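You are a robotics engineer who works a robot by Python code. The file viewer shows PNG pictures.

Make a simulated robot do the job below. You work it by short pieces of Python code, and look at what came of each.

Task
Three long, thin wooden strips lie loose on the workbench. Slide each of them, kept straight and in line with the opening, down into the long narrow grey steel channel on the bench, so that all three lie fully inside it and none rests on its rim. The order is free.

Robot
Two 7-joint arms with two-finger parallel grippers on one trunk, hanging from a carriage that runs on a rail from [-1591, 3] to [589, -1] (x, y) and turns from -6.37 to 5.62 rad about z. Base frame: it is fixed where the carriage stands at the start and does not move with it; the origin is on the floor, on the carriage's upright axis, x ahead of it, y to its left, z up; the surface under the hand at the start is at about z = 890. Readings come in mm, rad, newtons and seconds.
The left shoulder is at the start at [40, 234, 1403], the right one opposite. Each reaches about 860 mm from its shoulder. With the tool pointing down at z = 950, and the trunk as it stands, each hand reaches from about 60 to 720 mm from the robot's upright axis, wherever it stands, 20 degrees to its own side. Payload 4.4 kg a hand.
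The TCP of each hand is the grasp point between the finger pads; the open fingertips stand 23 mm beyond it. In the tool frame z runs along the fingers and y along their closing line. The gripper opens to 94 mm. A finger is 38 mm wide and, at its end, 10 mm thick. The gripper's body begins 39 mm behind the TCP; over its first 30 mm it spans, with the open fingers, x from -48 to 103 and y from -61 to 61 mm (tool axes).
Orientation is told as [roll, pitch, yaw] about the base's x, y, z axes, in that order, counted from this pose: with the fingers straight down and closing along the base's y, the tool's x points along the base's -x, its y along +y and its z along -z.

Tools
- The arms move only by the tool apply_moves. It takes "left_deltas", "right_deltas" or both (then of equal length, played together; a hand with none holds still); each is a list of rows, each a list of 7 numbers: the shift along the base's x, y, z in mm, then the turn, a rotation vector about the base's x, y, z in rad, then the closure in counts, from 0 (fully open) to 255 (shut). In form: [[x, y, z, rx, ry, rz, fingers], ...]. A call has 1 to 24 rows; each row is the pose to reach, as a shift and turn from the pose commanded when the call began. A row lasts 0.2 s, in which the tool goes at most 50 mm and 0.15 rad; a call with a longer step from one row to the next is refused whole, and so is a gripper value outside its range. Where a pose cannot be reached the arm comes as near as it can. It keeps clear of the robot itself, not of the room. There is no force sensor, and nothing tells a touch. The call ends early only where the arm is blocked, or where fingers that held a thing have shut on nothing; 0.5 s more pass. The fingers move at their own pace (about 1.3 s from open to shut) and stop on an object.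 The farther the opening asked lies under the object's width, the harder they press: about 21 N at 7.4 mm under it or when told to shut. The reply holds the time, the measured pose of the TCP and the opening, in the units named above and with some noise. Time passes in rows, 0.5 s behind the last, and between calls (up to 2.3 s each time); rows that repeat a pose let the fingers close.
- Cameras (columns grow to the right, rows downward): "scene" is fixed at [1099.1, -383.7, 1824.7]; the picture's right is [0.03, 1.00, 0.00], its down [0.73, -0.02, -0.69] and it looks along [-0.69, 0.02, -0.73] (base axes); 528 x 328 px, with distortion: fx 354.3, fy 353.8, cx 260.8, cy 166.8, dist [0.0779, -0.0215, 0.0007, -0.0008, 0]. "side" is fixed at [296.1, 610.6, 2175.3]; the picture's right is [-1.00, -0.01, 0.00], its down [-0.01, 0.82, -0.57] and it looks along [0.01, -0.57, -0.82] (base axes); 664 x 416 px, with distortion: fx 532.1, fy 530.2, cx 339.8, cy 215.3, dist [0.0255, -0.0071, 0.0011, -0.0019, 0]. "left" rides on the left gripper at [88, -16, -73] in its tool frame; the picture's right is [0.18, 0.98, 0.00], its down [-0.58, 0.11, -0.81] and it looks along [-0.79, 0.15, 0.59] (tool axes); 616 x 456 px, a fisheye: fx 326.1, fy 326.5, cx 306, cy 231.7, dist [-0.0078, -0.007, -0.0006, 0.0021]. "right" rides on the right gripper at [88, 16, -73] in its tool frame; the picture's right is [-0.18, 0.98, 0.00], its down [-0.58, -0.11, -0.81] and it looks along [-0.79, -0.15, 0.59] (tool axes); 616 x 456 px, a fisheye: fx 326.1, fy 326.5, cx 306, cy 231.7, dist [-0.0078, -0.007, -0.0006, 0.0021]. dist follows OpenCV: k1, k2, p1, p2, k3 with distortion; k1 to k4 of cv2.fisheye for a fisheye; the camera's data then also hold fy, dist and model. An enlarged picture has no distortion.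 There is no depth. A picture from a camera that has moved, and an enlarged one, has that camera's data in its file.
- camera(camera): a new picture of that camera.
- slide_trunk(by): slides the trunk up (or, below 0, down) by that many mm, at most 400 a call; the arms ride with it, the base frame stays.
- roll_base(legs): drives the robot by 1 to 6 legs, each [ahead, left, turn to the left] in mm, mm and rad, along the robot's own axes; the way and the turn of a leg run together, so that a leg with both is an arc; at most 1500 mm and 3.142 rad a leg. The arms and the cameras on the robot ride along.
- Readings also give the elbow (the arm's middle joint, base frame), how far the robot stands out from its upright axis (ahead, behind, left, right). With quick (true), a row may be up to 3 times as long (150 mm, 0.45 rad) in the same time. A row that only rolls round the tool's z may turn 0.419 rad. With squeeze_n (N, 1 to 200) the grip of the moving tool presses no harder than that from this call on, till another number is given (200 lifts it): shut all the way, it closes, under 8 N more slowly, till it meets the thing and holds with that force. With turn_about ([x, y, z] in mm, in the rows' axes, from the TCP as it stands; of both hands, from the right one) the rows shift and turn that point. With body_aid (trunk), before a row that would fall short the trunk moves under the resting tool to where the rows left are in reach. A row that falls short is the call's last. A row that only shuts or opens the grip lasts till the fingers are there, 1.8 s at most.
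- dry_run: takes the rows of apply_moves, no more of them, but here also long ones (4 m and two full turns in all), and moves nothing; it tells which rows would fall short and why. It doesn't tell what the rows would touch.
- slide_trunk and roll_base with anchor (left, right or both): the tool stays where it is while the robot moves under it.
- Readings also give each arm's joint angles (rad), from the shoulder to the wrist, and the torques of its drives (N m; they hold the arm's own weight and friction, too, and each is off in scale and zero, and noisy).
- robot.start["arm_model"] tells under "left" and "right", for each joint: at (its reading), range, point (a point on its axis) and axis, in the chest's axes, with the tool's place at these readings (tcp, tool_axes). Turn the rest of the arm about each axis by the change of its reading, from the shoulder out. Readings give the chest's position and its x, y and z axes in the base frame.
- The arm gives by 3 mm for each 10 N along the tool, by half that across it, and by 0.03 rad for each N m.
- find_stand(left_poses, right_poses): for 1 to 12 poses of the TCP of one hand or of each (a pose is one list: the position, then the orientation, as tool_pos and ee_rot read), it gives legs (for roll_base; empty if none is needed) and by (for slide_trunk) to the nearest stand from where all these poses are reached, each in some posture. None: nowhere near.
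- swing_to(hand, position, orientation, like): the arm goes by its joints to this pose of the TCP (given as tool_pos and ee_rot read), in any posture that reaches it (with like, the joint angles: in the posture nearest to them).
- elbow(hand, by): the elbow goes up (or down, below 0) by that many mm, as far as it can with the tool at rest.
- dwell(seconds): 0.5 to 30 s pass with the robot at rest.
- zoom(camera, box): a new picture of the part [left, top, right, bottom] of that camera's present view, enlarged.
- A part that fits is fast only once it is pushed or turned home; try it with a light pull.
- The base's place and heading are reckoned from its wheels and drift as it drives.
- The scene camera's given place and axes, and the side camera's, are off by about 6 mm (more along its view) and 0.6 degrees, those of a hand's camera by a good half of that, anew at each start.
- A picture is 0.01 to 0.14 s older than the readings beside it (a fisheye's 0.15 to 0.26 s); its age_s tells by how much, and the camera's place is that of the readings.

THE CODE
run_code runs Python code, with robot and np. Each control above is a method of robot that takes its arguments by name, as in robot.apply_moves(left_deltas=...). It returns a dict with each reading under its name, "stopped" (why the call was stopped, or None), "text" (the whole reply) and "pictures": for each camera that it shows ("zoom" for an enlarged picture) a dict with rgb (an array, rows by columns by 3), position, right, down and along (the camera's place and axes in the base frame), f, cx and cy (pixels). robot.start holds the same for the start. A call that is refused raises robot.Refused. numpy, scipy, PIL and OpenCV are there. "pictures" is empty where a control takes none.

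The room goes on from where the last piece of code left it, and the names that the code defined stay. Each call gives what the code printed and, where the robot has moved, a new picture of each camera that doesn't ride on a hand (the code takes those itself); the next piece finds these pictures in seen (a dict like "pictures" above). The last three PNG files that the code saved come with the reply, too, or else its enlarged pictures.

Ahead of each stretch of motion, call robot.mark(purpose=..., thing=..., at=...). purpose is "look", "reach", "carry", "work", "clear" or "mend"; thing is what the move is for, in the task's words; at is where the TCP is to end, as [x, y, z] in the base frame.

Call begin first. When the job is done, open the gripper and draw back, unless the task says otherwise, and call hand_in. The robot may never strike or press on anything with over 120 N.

Request:
begin()

```text
The code runs in /workdir/runs/start0.
time_s: 0.0
left_tool_pos: [534.4, -82.8, 1243.7]
left_ee_rot: [0.001, 0.0, 0.0]
left_opening: 94.0
left_joint angles: [1.197, -0.059, -1.002, 1.346, 1.023, -2.011, 1.171]
left_joint torques: [20.69, -2.08, 7.2, 4.56, -0.05, 0.13, 0.0]
left_elbow: [392.9, 186.1, 1282.9]
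right_tool_pos: [335.3, -375.5, 1269.2]
right_ee_rot: [-0.001, 0.0, 0.001]
right_opening: 94.1
right_joint angles: [0.707, 1.407, -0.541, 2.356, 1.606, -1.78, 0.885]
right_joint torques: [9.42, 12.0, 6.29, 1.15, 0.03, -0.25, 0.01]
right_elbow: [111.0, -600.5, 1362.0]
trunk travel left (down, up): [-540.0, 230.0]
robot x, y, heading: [-1.3, 1.1, -0.001]
stands out: [585.0, 94.0, 299.0, 678.0]
chest position: [0.4, 0.2, 1402.3]
chest axes: [[1.0, 0.0, 0.0], [0.0, 1.0, 0.0], [0.0, 0.0, 1.0]]
at 0 s; pictures: scene, side
```

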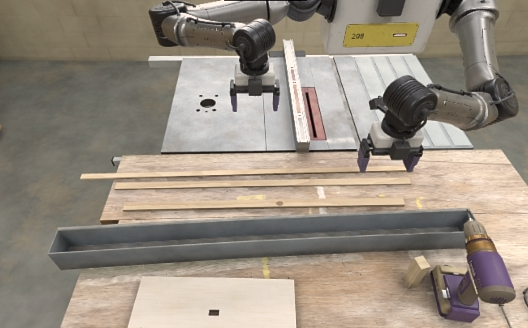

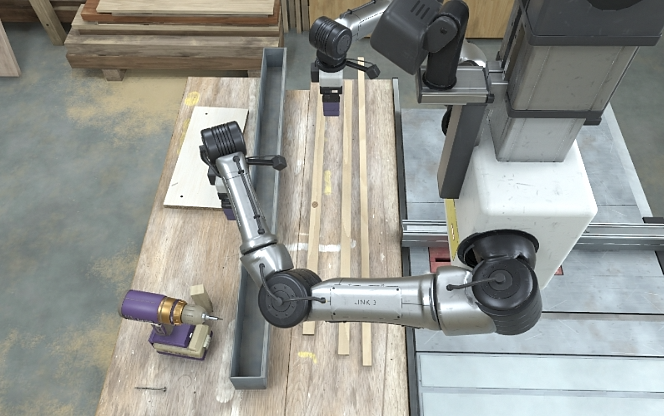

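```python
import json, cv2
from PIL import Image
print(robot.start.keys())
print(robot.start['arm_model'])
def save(p,name): Image.fromarray(p['rgb']).save(name)
P={}
r=robot.zoom(camera='scene',box=[30,130,280,290]); P['s1']=r['pictures']['zoom']; save(P['s1'],'s1.png')
print({k:v for k,v in P['s1'].items() if k!='rgb'}, P['s1']['rgb'].shape)
r=robot.zoom(camera='scene',box=[270,130,520,290]); P['s2']=r['pictures']['zoom']; save(P['s2'],'s2.png')
r=robot.zoom(camera='side',box=[200,30,450,230]); P['d1']=r['pictures']['zoom']; save(P['d1'],'d1.png')
print({k:v for k,v in robot.start['pictures']['scene'].items() if k!='rgb'})
```

```text
dict_keys(['stopped', 'text', 'time_s', 'left_tool_pos', 'left_ee_rot', 'left_opening', 'left_joint angles', 'left_joint torques', 'left_elbow', 'right_tool_pos', 'right_ee_rot', 'right_opening', 'right_joint angles', 'right_joint torques', 'right_elbow', 'trunk travel left (down, up)', 'robot x, y, heading', 'stands out', 'chest position', 'chest axes', 'pictures', 'arm_model'])
{'left': {'at': [1.19695, -0.06021, -1.00252, 1.34635, 1.02346, -2.0101, 1.17077], 'range': [[-1.15192, 2.96706], [-0.40143, 2.56563], [-2.56563, 2.56563], [0.03491, 2.51327], [-2.86234, 2.86234], [-2.00713, 2.00713], [-3.00197, 3.00197]], 'point': [[40.0, 161.4, 0.0], [40.0, 234.3, 0.0], [144.4, 227.6, -40.9], [392.7, 185.5, -120.3], [456.7, 102.7, -90.7], [534.7, -81.8, 3.4], [534.7, -81.8, -51.6]], 'axis': [[0.0, -1.0, 0.0], [0.3652, 0.0, 0.9309], [-0.9292, 0.0601, 0.3646], [-0.338, -0.5372, -0.7728], [-0.3525, 0.8336, -0.4253], [-0.921, -0.3895, 0.0], [0.0, 0.0001, 1.0]], 'slides': [False, False, False, False, False, False, False], 'tcp': [534.7, -81.8, -158.6], 'tool_axes': [[-1.0, 0.0, 0.0], [0.0, 1.0, -0.0001], [0.0, -0.0001, -1.0]]}, 'right': {'at': [0.70756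, 1.40761, -0.54105, 2.35689, 1.60518, -1.78041, 0.88575], 'range': [[-1.15192, 2.96706], [-0.40143, 2.56563], [-2.56563, 2.56563], [0.03491, 2.51327], [-2.86234, 2.86234], [-2.00713, 2.00713], [-3.00197, 3.00197]], 'point': [[40.0, -161.4, 0.0], [40.0, -234.4, 0.0], [51.9, -345.2, -13.9], [110.3, -601.3, -40.9], [198.8, -542.3, -18.2], [335.8, -374.7, 27.9], [335.8, -374.7, -27.1]], 'axis': [[0.0, -1.0, 0.0], [-0.76, 0.0, -0.6499], [0.1056, -0.9867, -0.1235], [-0.1583, -0.1393, 0.9775], [0.6189, 0.7573, 0.2082], [0.7743, -0.6328, 0.0001], [0.0001, 0.0, -1.0]], 'slides': [False, False, False, False, False, False, False], 'tcp': [335.8, -374.7, -134.1], 'tool_axes': [[-1.0, 0.0001, -0.0001], [0.0001, 1.0, 0.0], [0.0001, 0.0, -1.0]]}}
{'position': array([1099.1, -383.7, 1824.7]), 'right': array([0.0273, 0.9996, 0.    ]), 'down': array([ 0.7257, -0.0198, -0.6877]), 'along': array([-0.6874,  0.0188, -0.726 ]), 'f': 731.5, 'cx': 475.4, 'cy': 76.0, 'age_s': 0.06} (328, 528, 3)
{'position': array([1099.1, -383.7, 1824.7]), 'right': array([0.0273, 0.9996, 0.    ]), 'down': array([ 0.7257, -0.0198, -0.6877]), 'along': array([-0.6874,  0.0188, -0.726 ]), 'f': 354.3, 'cx': 260.8, 'cy': 166.8, 'fy': 353.8, 'dist': array([ 0.0779, -0.0215,  0.0007, -0.0008,  0.    ]), 'model': 'radial', 'age_s': 0.06}
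at 0 s; pictures: s1.png, s2.png, d1.png
```

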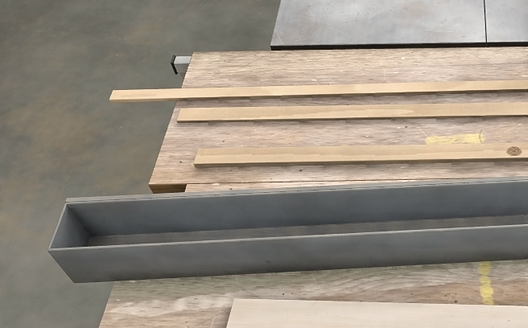

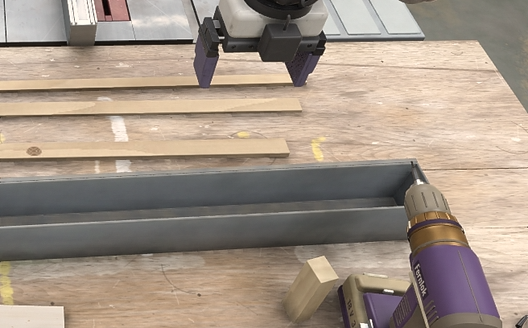

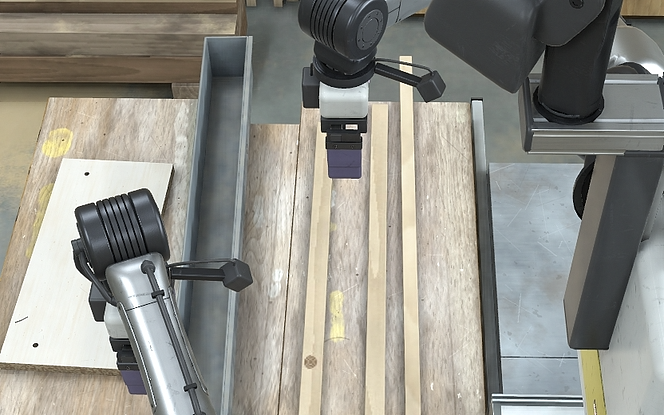

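```python
r=robot.zoom(camera='side',box=[200,250,450,410]); P['d2']=r['pictures']['zoom']; save(P['d2'],'d2.png')
r=robot.camera(camera='left'); P['l0']=r['pictures']['left']; save(P['l0'],'l0.png')
r=robot.camera(camera='right'); P['r0']=r['pictures']['right']; save(P['r0'],'r0.png')
for k in ['l0','r0']: print({kk:v for kk,v in P[k].items() if kk!='rgb'})
```

```text
{'position': array([ 447.6,  -97. , 1316.8]), 'right': array([-1.838e-01,  9.830e-01, -2.000e-04]), 'down': array([0.5817, 0.109 , 0.8061]), 'along': array([ 0.7924,  0.1479, -0.5918]), 'f': 326.1, 'cx': 306.0, 'cy': 231.7, 'fy': 326.5, 'dist': array([-0.0078, -0.007 , -0.0006,  0.0021]), 'model': 'fisheye', 'age_s': 0.182}
{'position': array([ 248.1, -358.1, 1341.5]), 'right': array([1.839e-01, 9.830e-01, 5.000e-04]), 'down': array([ 0.5812, -0.1091,  0.8065]), 'along': array([ 0.7927, -0.148 , -0.5913]), 'f': 326.1, 'cx': 306.0, 'cy': 231.7, 'fy': 326.5, 'dist': array([-0.0078, -0.007 , -0.0006,  0.0021]), 'model': 'fisheye', 'age_s': 0.176}
at 0 s; pictures: d2.png, l0.png, r0.png
```

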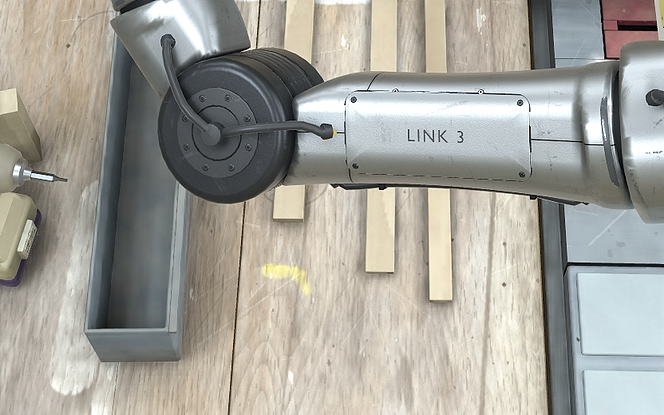

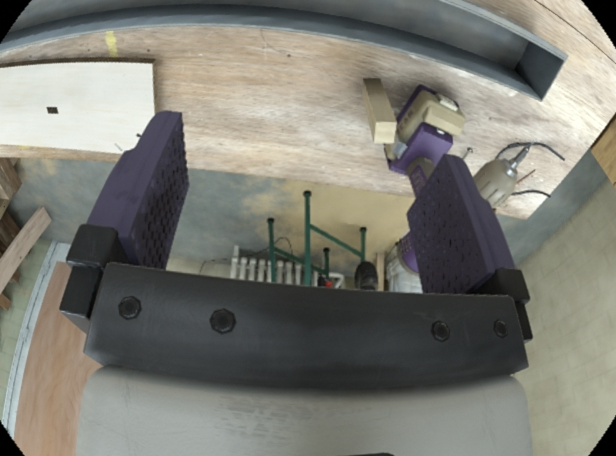

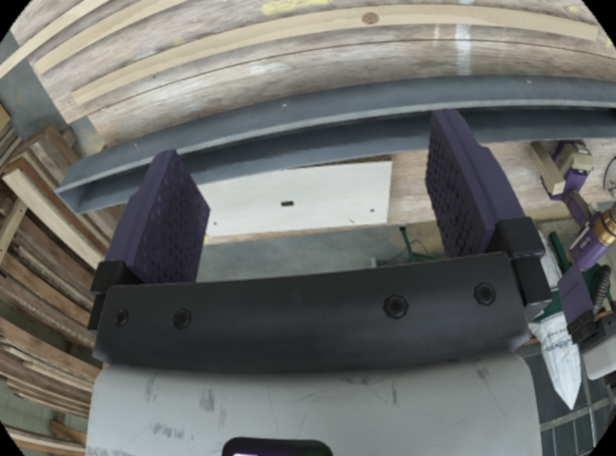

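```python
def ray(p,u,v):
    m=p.get('model')
    if m is None:
        x=(u-p['cx'])/p['f']; y=(v-p['cy'])/p.get('fy',p['f'])
    else:
        K=np.array([[p['f'],0,p['cx']],[0,p['fy'],p['cy']],[0,0,1.]])
        pt=np.array([[[u,v]]],float)
        if m=='fisheye':
            xd=(u-p['cx'])/p['f']; yd=(v-p['cy'])/p['fy']; td=np.hypot(xd,yd); k=p['dist']; t=td
            for _ in range(20): t=td/(1+k[0]*t**2+k[1]*t**4+k[2]*t**6+k[3]*t**8)
            d=np.sin(t)*(xd*p['right']+yd*p['down'])/max(td,1e-9)+np.cos(t)*p['along']
            return np.array(p['position'],float), d/np.linalg.norm(d)
        x,y=cv2.undistortPoints(pt,K,np.array(p['dist']))[0,0]
    d=x*np.array(p['right'])+y*np.array(p['down'])+np.array(p['along'])
    return np.array(p['position'],float), d/np.linalg.norm(d)
def onz(p,u,v,z):
    o,d=ray(p,u,v); return o+d*(z-o[2])/d[2]
def tri(*obs):
    A=np.zeros((3,3));b=np.zeros(3);R=[]
    for p,u,v in obs:
        o,d=ray(p,u,v);M=np.eye(3)-np.outer(d,d);A+=M;b+=M@o;R.append((o,M))
    X=np.linalg.solve(A,b)
    return X.round(1),[round(float(np.linalg.norm(M@(X-o))),1) for o,M in R]
def proj(p,X):
    X=np.atleast_2d(np.array(X,float))-p['position']
    c=np.stack([X@p['right'],X@p['down'],X@p['along']],1)
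    m=p.get('model')
    if m=='fisheye':
        r=np.hypot(c[:,0],c[:,1]);t=np.arctan2(r,c[:,2]);k=p['dist']
        td=t*(1+k[0]*t**2+k[1]*t**4+k[2]*t**6+k[3]*t**8)
        return np.stack([p['cx']+p['f']*td*c[:,0]/r,p['cy']+p['fy']*td*c[:,1]/r],1)
    x=c[:,0]/c[:,2];y=c[:,1]/c[:,2]
    if m is not None:
        k1,k2,p1,p2,k3=p['dist'];r2=x*x+y*y;g=1+k1*r2+k2*r2**2+k3*r2**3
        x,y=x*g+2*p1*x*y+p2*(r2+2*x*x), y*g+p1*(r2+2*y*y)+2*p2*x*y
    return np.stack([p['cx']+p['f']*x,p['cy']+p.get('fy',p['f'])*y],1)
def Z(cam,box,name,scale=2):
    r=robot.zoom(camera=cam,box=box); p=r['pictures']['zoom']; P[name]=p
    im=Image.fromarray(p['rgb']); 
    if scale!=1: im=im.resize((im.width*scale,im.height*scale),Image.BICUBIC)
    im.save(name+'.png')
    q=dict(p); q['f']=p['f']*scale; q['cx']=(p['cx']+.5)*scale-.5; q['cy']=(p['cy']+.5)*scale-.5; q['rgb']=np.array(im)
    if 'fy' in q: q['fy']=p['fy']*scale
    P[name]=q
    return q
Z('scene',[40,210,140,272],'a1');Z('scene',[70,160,160,216],'a2');Z('side',[250,35,375,113],'a3')
```

```text
at 0 s; pictures: a1.png, a2.png, a3.png
```

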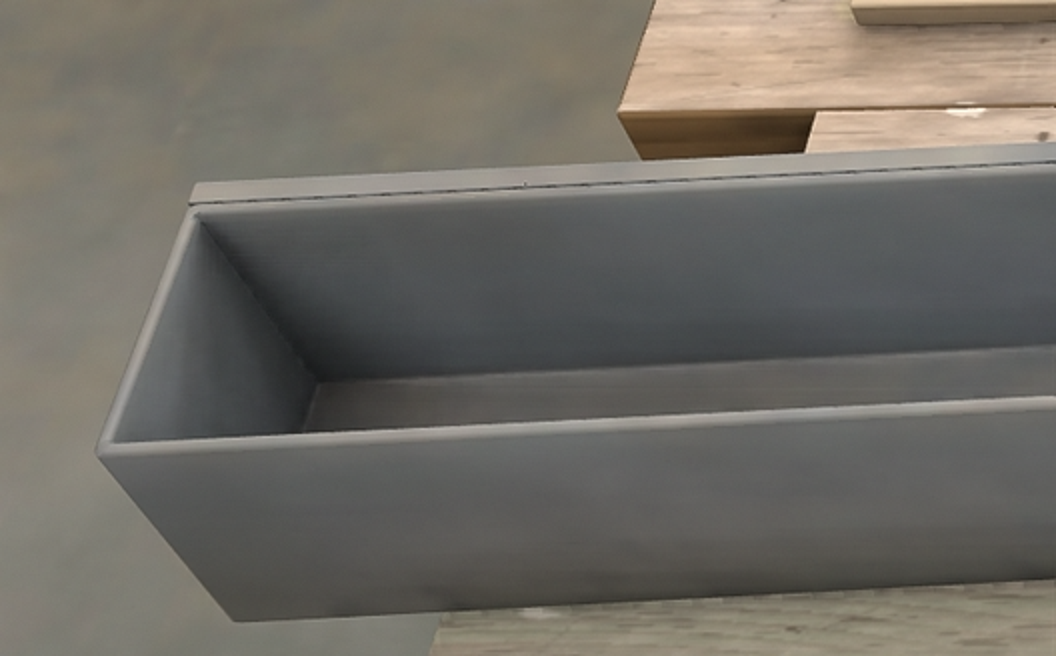

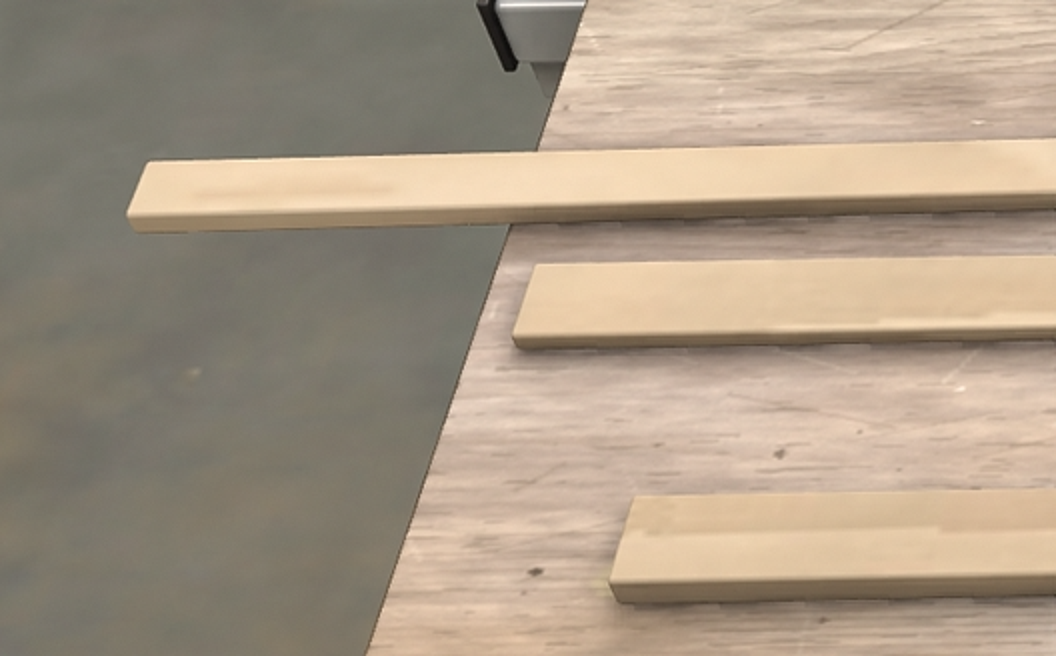

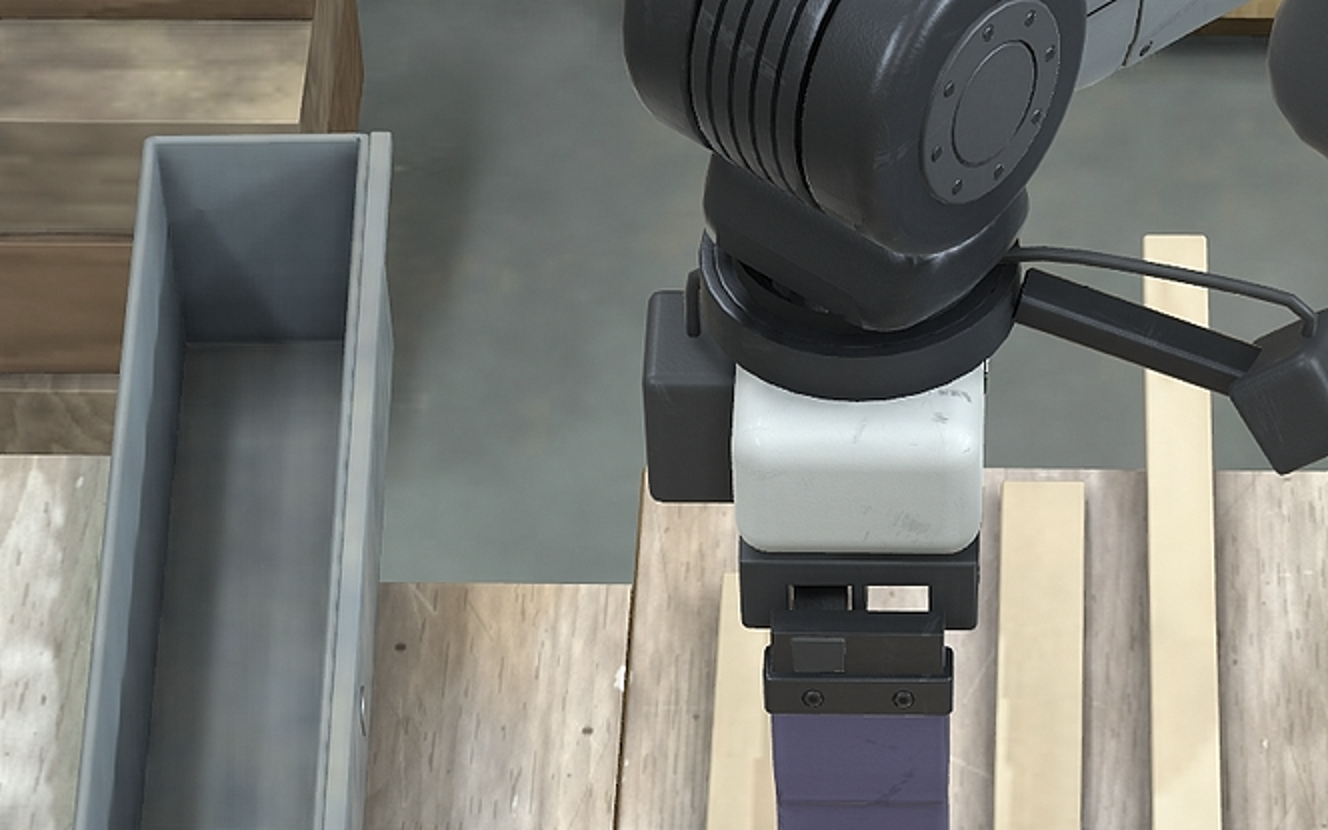

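```python
Z('scene',[380,160,500,260],'b1');Z('side',[215,340,310,400],'b2');Z('side',[290,315,385,375],'b3')
```

```text
at 0 s; pictures: b1.png, b2.png, b3.png
```

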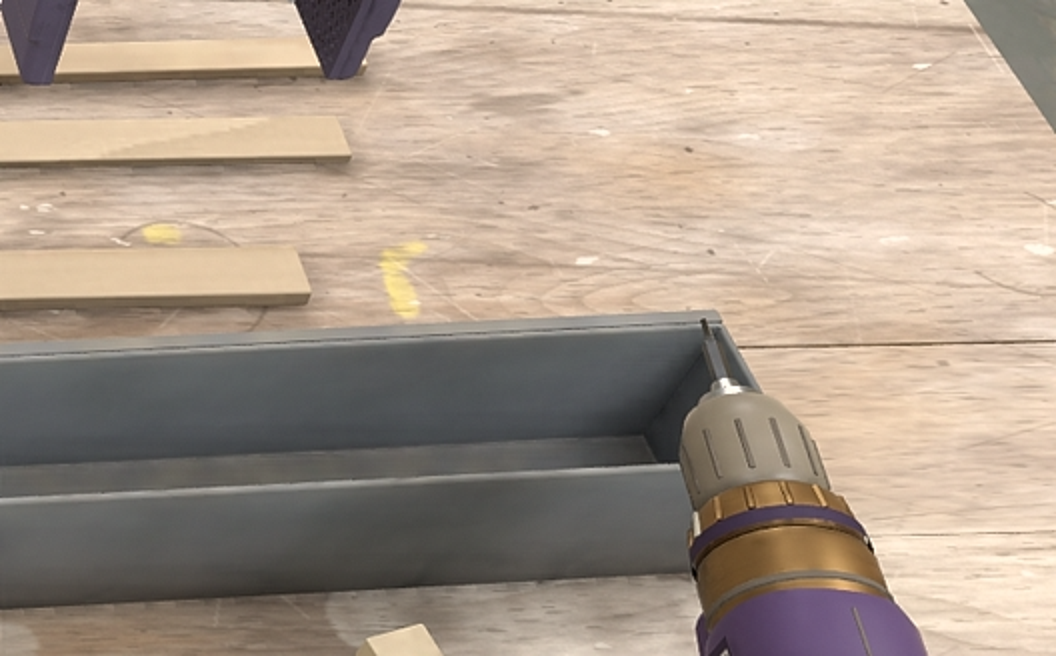

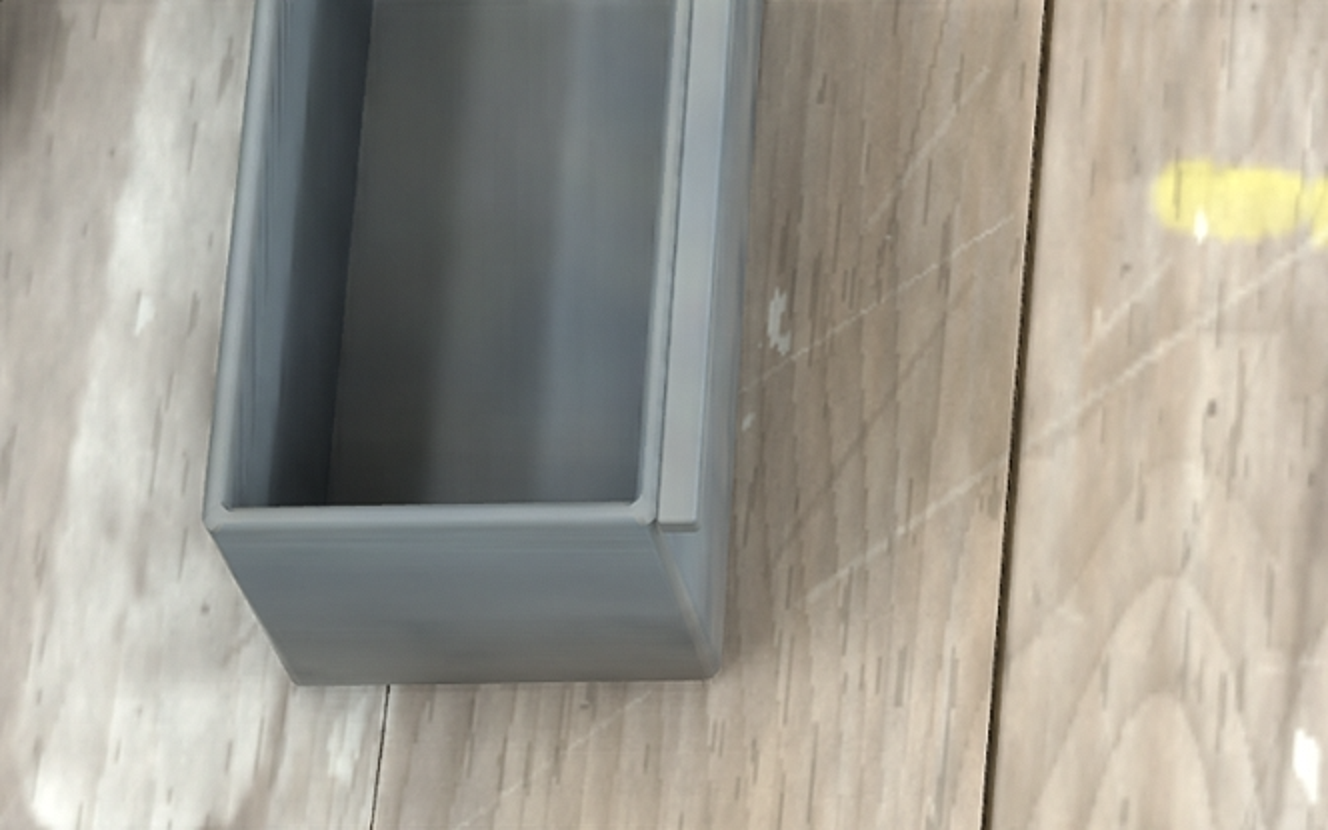

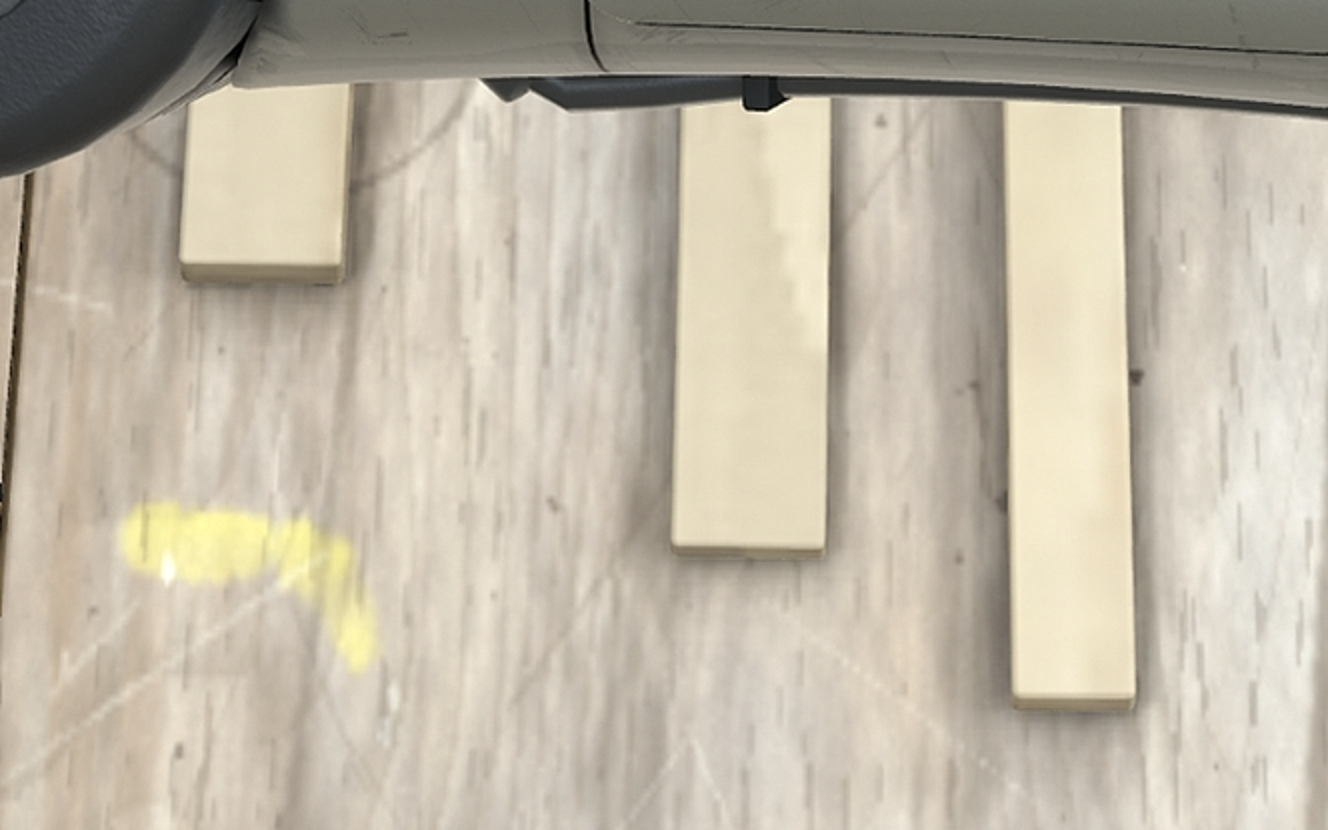

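```python
F={
'ch_far_outer_-y':[('a1',97,451),('a3',146,138)],
'ch_lip_-y':[('a1',196,182),('a3',390,132)],
'ch_inner_near_-y':[('a1',201,218),('a3',357,146)],
'ch_inner_far_-y':[('a1',114,441),('a3',158,147)],
'ch_floor_near_-y':[('a1',317,381),('a3',343,342)],
'ch_lip_+y':[('b1',718,311),('b2',697,522)],
'A_-y_far':[('a2',610,582),('a3',723,573)],
'B_-y_far':[('a2',513,336),('a3',1003,482)],
'B_-y_near':[('a2',536,265),('a3',1084,482)],
'C_-y_far':[('a2',127,214),('a3',1144,235)],
'C_-y_near':[('a2',148,162),('a3',1206,235)],
'A_+y_far':[('b1',310,293),('b3',180,261)],
'A_+y_near':[('b1',296,246),('b3',344,264)],
'B_+y_far':[('b1',351,155),('b3',671,544)],
'B_+y_near':[('b1',337,116),('b3',826,547)],
'C_+y_far':[('b1',366,64),('b3',1012,694)],
'bench_corner':[('a1',617,111),('a3',642,466)],
}
for k,v in F.items(): print(k,*tri(*[(P[a],u,w) for a,u,w in v]))
for k,v in F.items():
    if k[0] in 'ABC': print(k,[onz(P[a],u,w,898).round(1) for a,u,w in v])
```

```text
ch_far_outer_-y [ 584.7 -937.3  965.3] [2.2, 2.2]
ch_lip_-y [ 503.5 -940.3  966.4] [1.9, 1.9]
ch_inner_near_-y [ 514.2 -935.7  964.6] [1.6, 1.6]
ch_inner_far_-y [ 580.7 -935.3  963.3] [2.1, 2.1]
ch_floor_near_-y [ 523.5 -927.   893. ] [0.9, 0.9]
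ch_lip_+y [473.4 235.7 978.6] [5.7, 5.7]
A_-y_far [ 391.1 -811.8  890.9] [2.5, 2.5]
B_-y_far [ 298.6 -862.4  887.2] [1.9, 1.9]
B_-y_near [ 271.4 -862.4  887.5] [1.9, 1.9]
C_-y_far [ 250.2 -988.1  889.3] [1.2, 1.2]
C_-y_near [ 228.6 -988.8  888.9] [1.2, 1.2]
A_+y_far [399.9  98.6 899.7] [4.5, 4.5]
A_+y_near [370.4  99.7 900.5] [5.2, 5.2]
B_+y_far [309.2 149.1 896.6] [4.0, 4.0]
B_+y_near [281.9 149.8 897. ] [4.5, 4.5]
C_+y_far [248.4 176.2 899.5] [3.4, 3.4]
bench_corner [ 420.9 -878.   879.3] [1.8, 1.8]
A_-y_far [array([ 398.9, -806.3,  898. ]), array([ 389.5, -807.3,  898. ])]
B_-y_far [array([ 309.8, -855.1,  898. ]), array([ 297.8, -852.5,  898. ])]
B_-y_near [array([ 282.7, -855.3,  898. ]), array([ 270.8, -852.9,  898. ])]
C_-y_far [array([ 259.3, -981.3,  898. ]), array([ 250., -979.,  898.])]
C_-y_near [array([ 238.4, -981.6,  898. ]), array([ 228.6, -979.3,  898. ])]
A_+y_far [array([402.5, 101.9, 898. ]), array([396.8,  94.6, 898. ])]
A_+y_near [array([373.1, 103.8, 898. ]), array([366.8,  94.8, 898. ])]
B_+y_far [array([314.1, 150.4, 898. ]), array([306.4, 146.7, 898. ])]
B_+y_near [array([287. , 151.6, 898. ]), array([278.7, 146.9, 898. ])]
C_+y_far [array([250.2, 178.8, 898. ]), array([245.8, 173.1, 898. ])]
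at 0 s; pictures: none, as the robot has not moved
```

```python
Z('scene',[345,120,435,180],'g1');Z('scene',[210,65,300,121],'g2');Z('side',[280,65,390,134],'g3')
for k,h in [('g1','left'),('g2','right'),('g3','right')]:
    t=np.array(robot.start[h+'_tool_pos'])
    print(k,[ (d,proj(P[k],t+np.array(d))[0].round()) for d in [(0,47,-23),(0,-47,-23),(19,47,-23),(-19,47,-23),(19,57,-23),(-19,57,-23),(19,-47,-23),(19,-57,-23)]])
```

```text
g1 [((0, 47, -23), array([678., 507.])), ((0, -47, -23), array([242., 515.])), ((19, 47, -23), array([706., 572.])), ((-19, 47, -23), array([652., 443.])), ((19, 57, -23), array([753., 571.])), ((-19, 57, -23), array([698., 443.])), ((19, -47, -23), array([262., 581.])), ((19, -57, -23), array([215., 582.]))]
g2 [((0, 47, -23), array([747., 499.])), ((0, -47, -23), array([333., 506.])), ((19, 47, -23), array([752., 551.])), ((-19, 47, -23), array([743., 449.])), ((19, 57, -23), array([796., 551.])), ((-19, 57, -23), array([787., 448.])), ((19, -47, -23), array([331., 558.])), ((19, -57, -23), array([287., 559.]))]
g3 [((0, 47, -23), array([587., 601.])), ((0, -47, -23), array([598., 284.])), ((19, 47, -23), array([494., 600.])), ((-19, 47, -23), array([680., 602.])), ((19, 57, -23), array([492., 636.])), ((-19, 57, -23), array([680., 637.])), ((19, -47, -23), array([508., 283.])), ((19, -57, -23), array([510., 251.]))]
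at 0 s; pictures: g1.png, g2.png, g3.png
```

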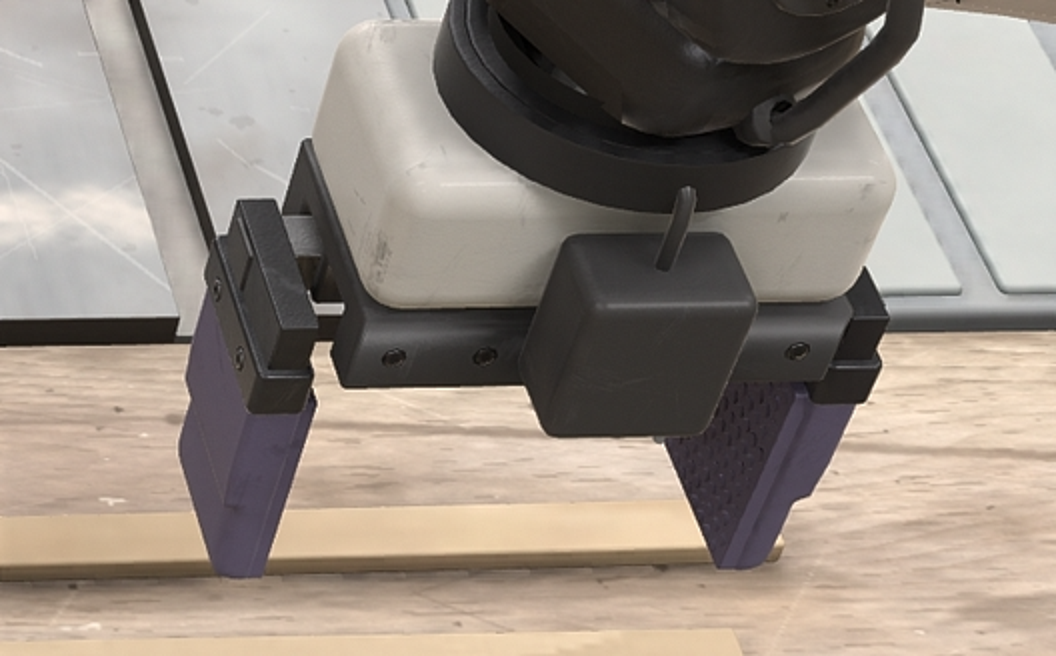

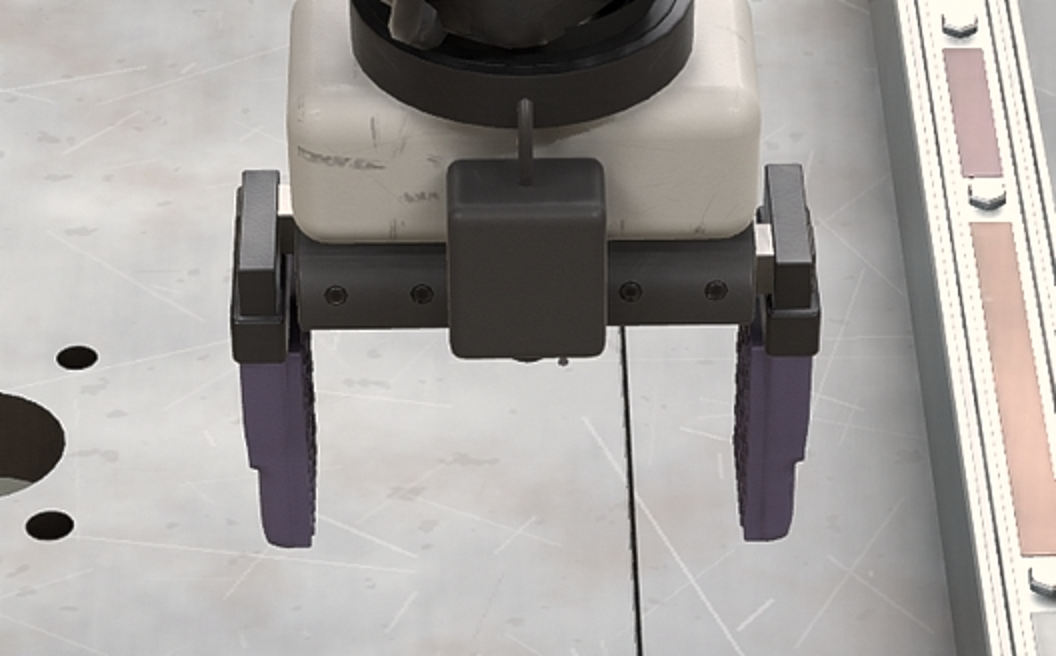

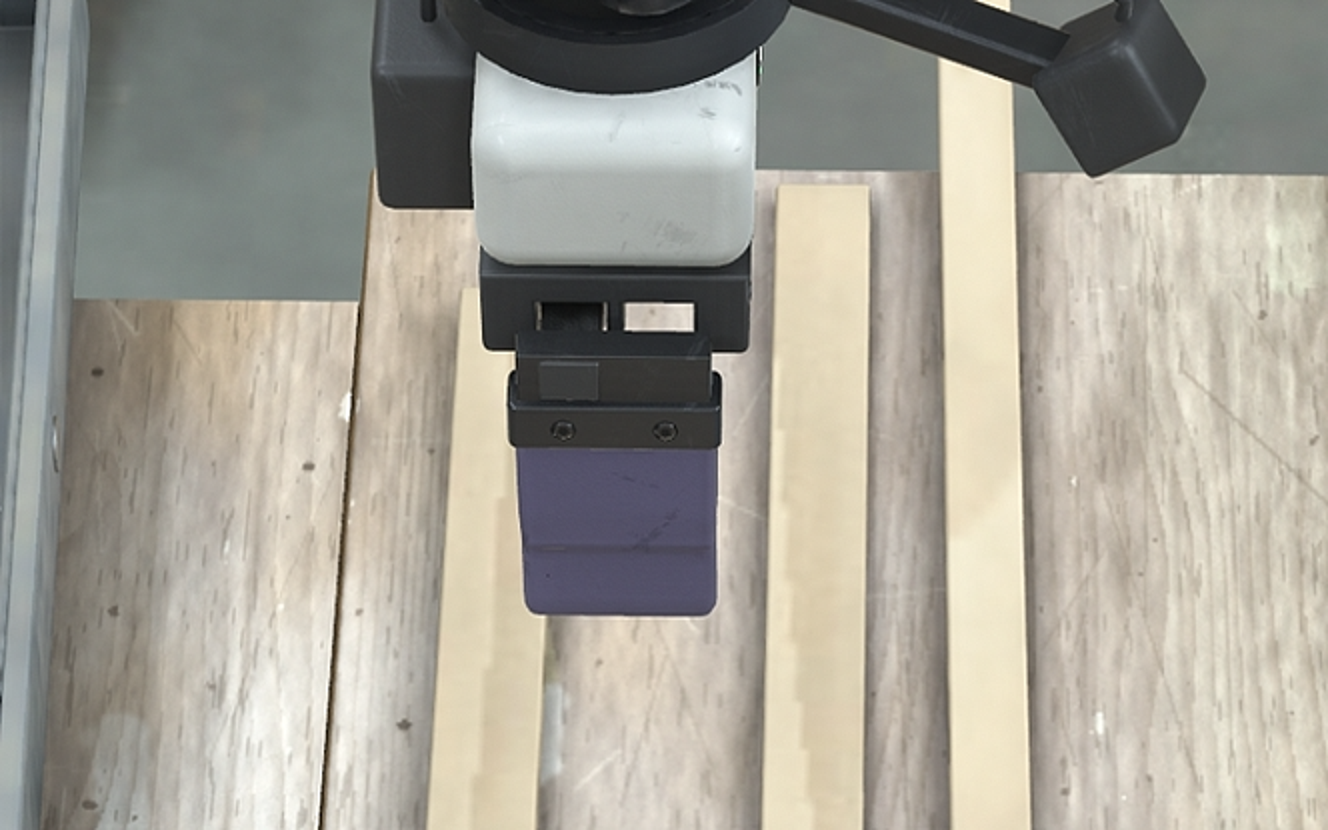

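```python
Z('right',[10,40,190,230],'h1');Z('right',[190,130,410,260],'h2');Z('right',[340,0,616,130],'h3')
```

```text
at 0 s; pictures: h1.png, h2.png, h3.png
```

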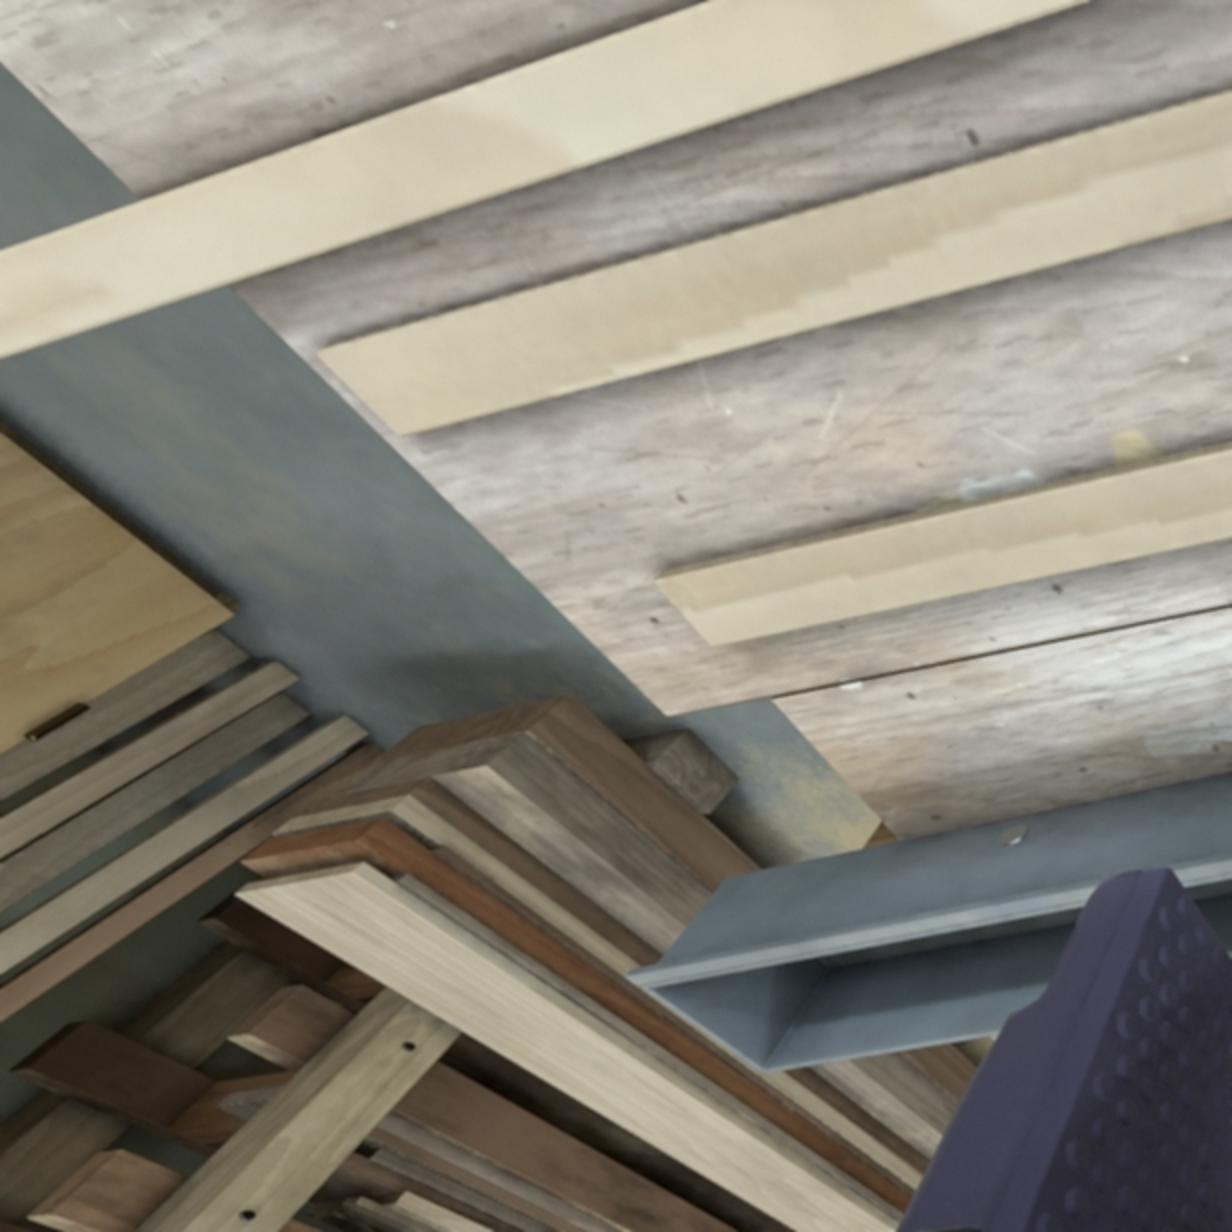

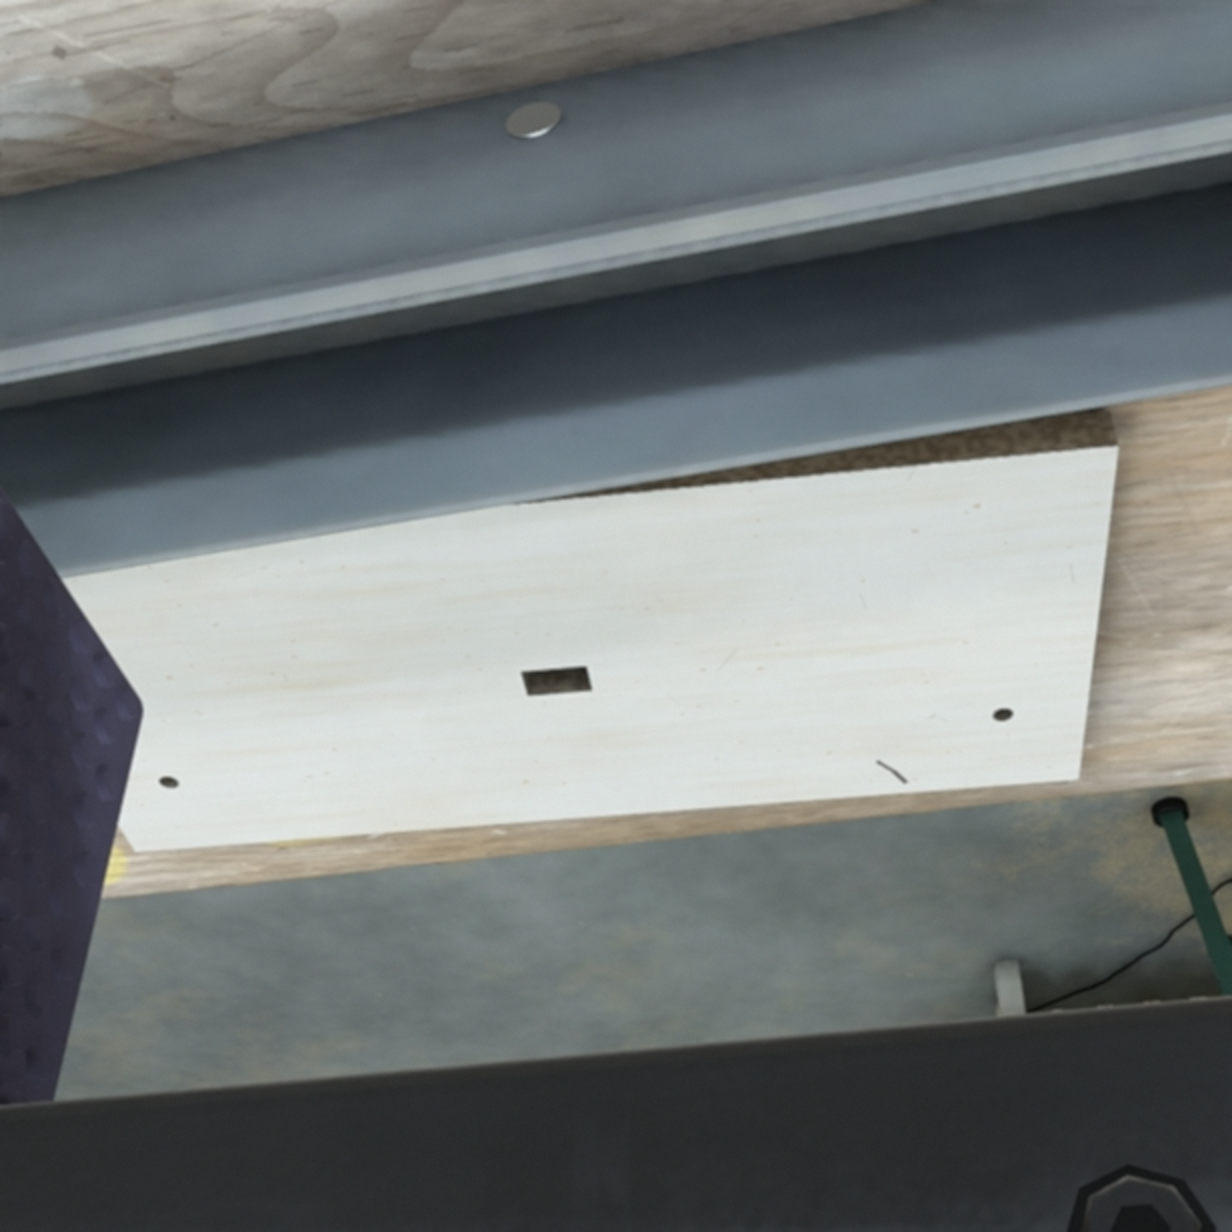

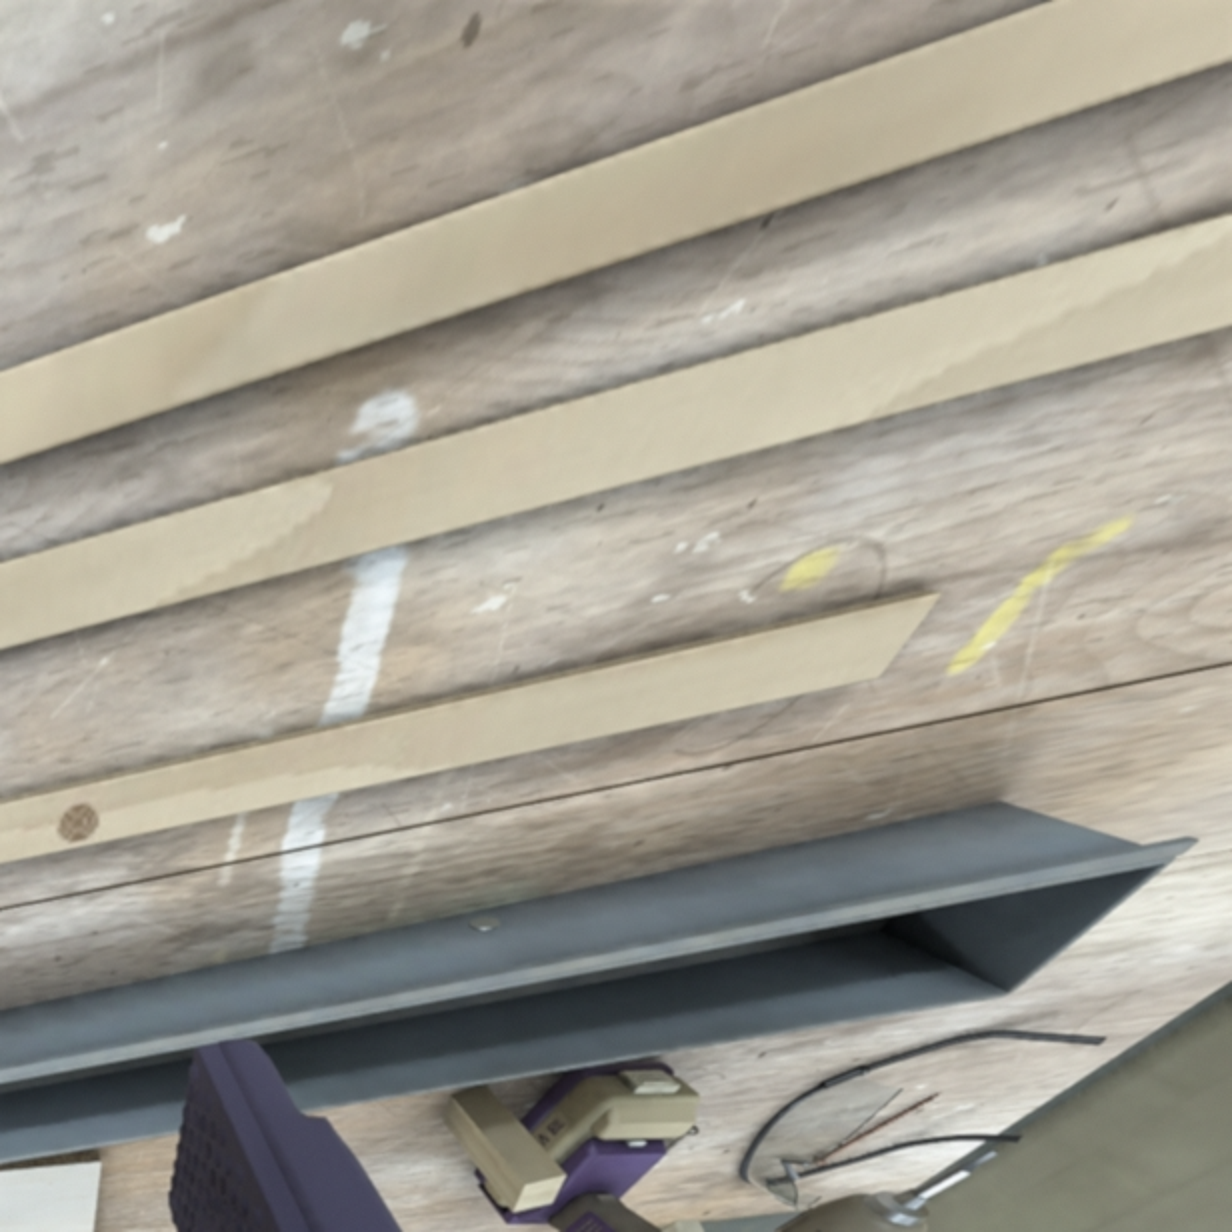

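```python
Z('left',[470,10,600,120],'h4');Z('left',[20,30,200,170],'h5');Z('scene',[120,235,320,328],'h6')
```

```text
at 0 s; pictures: h4.png, h5.png, h6.png
```

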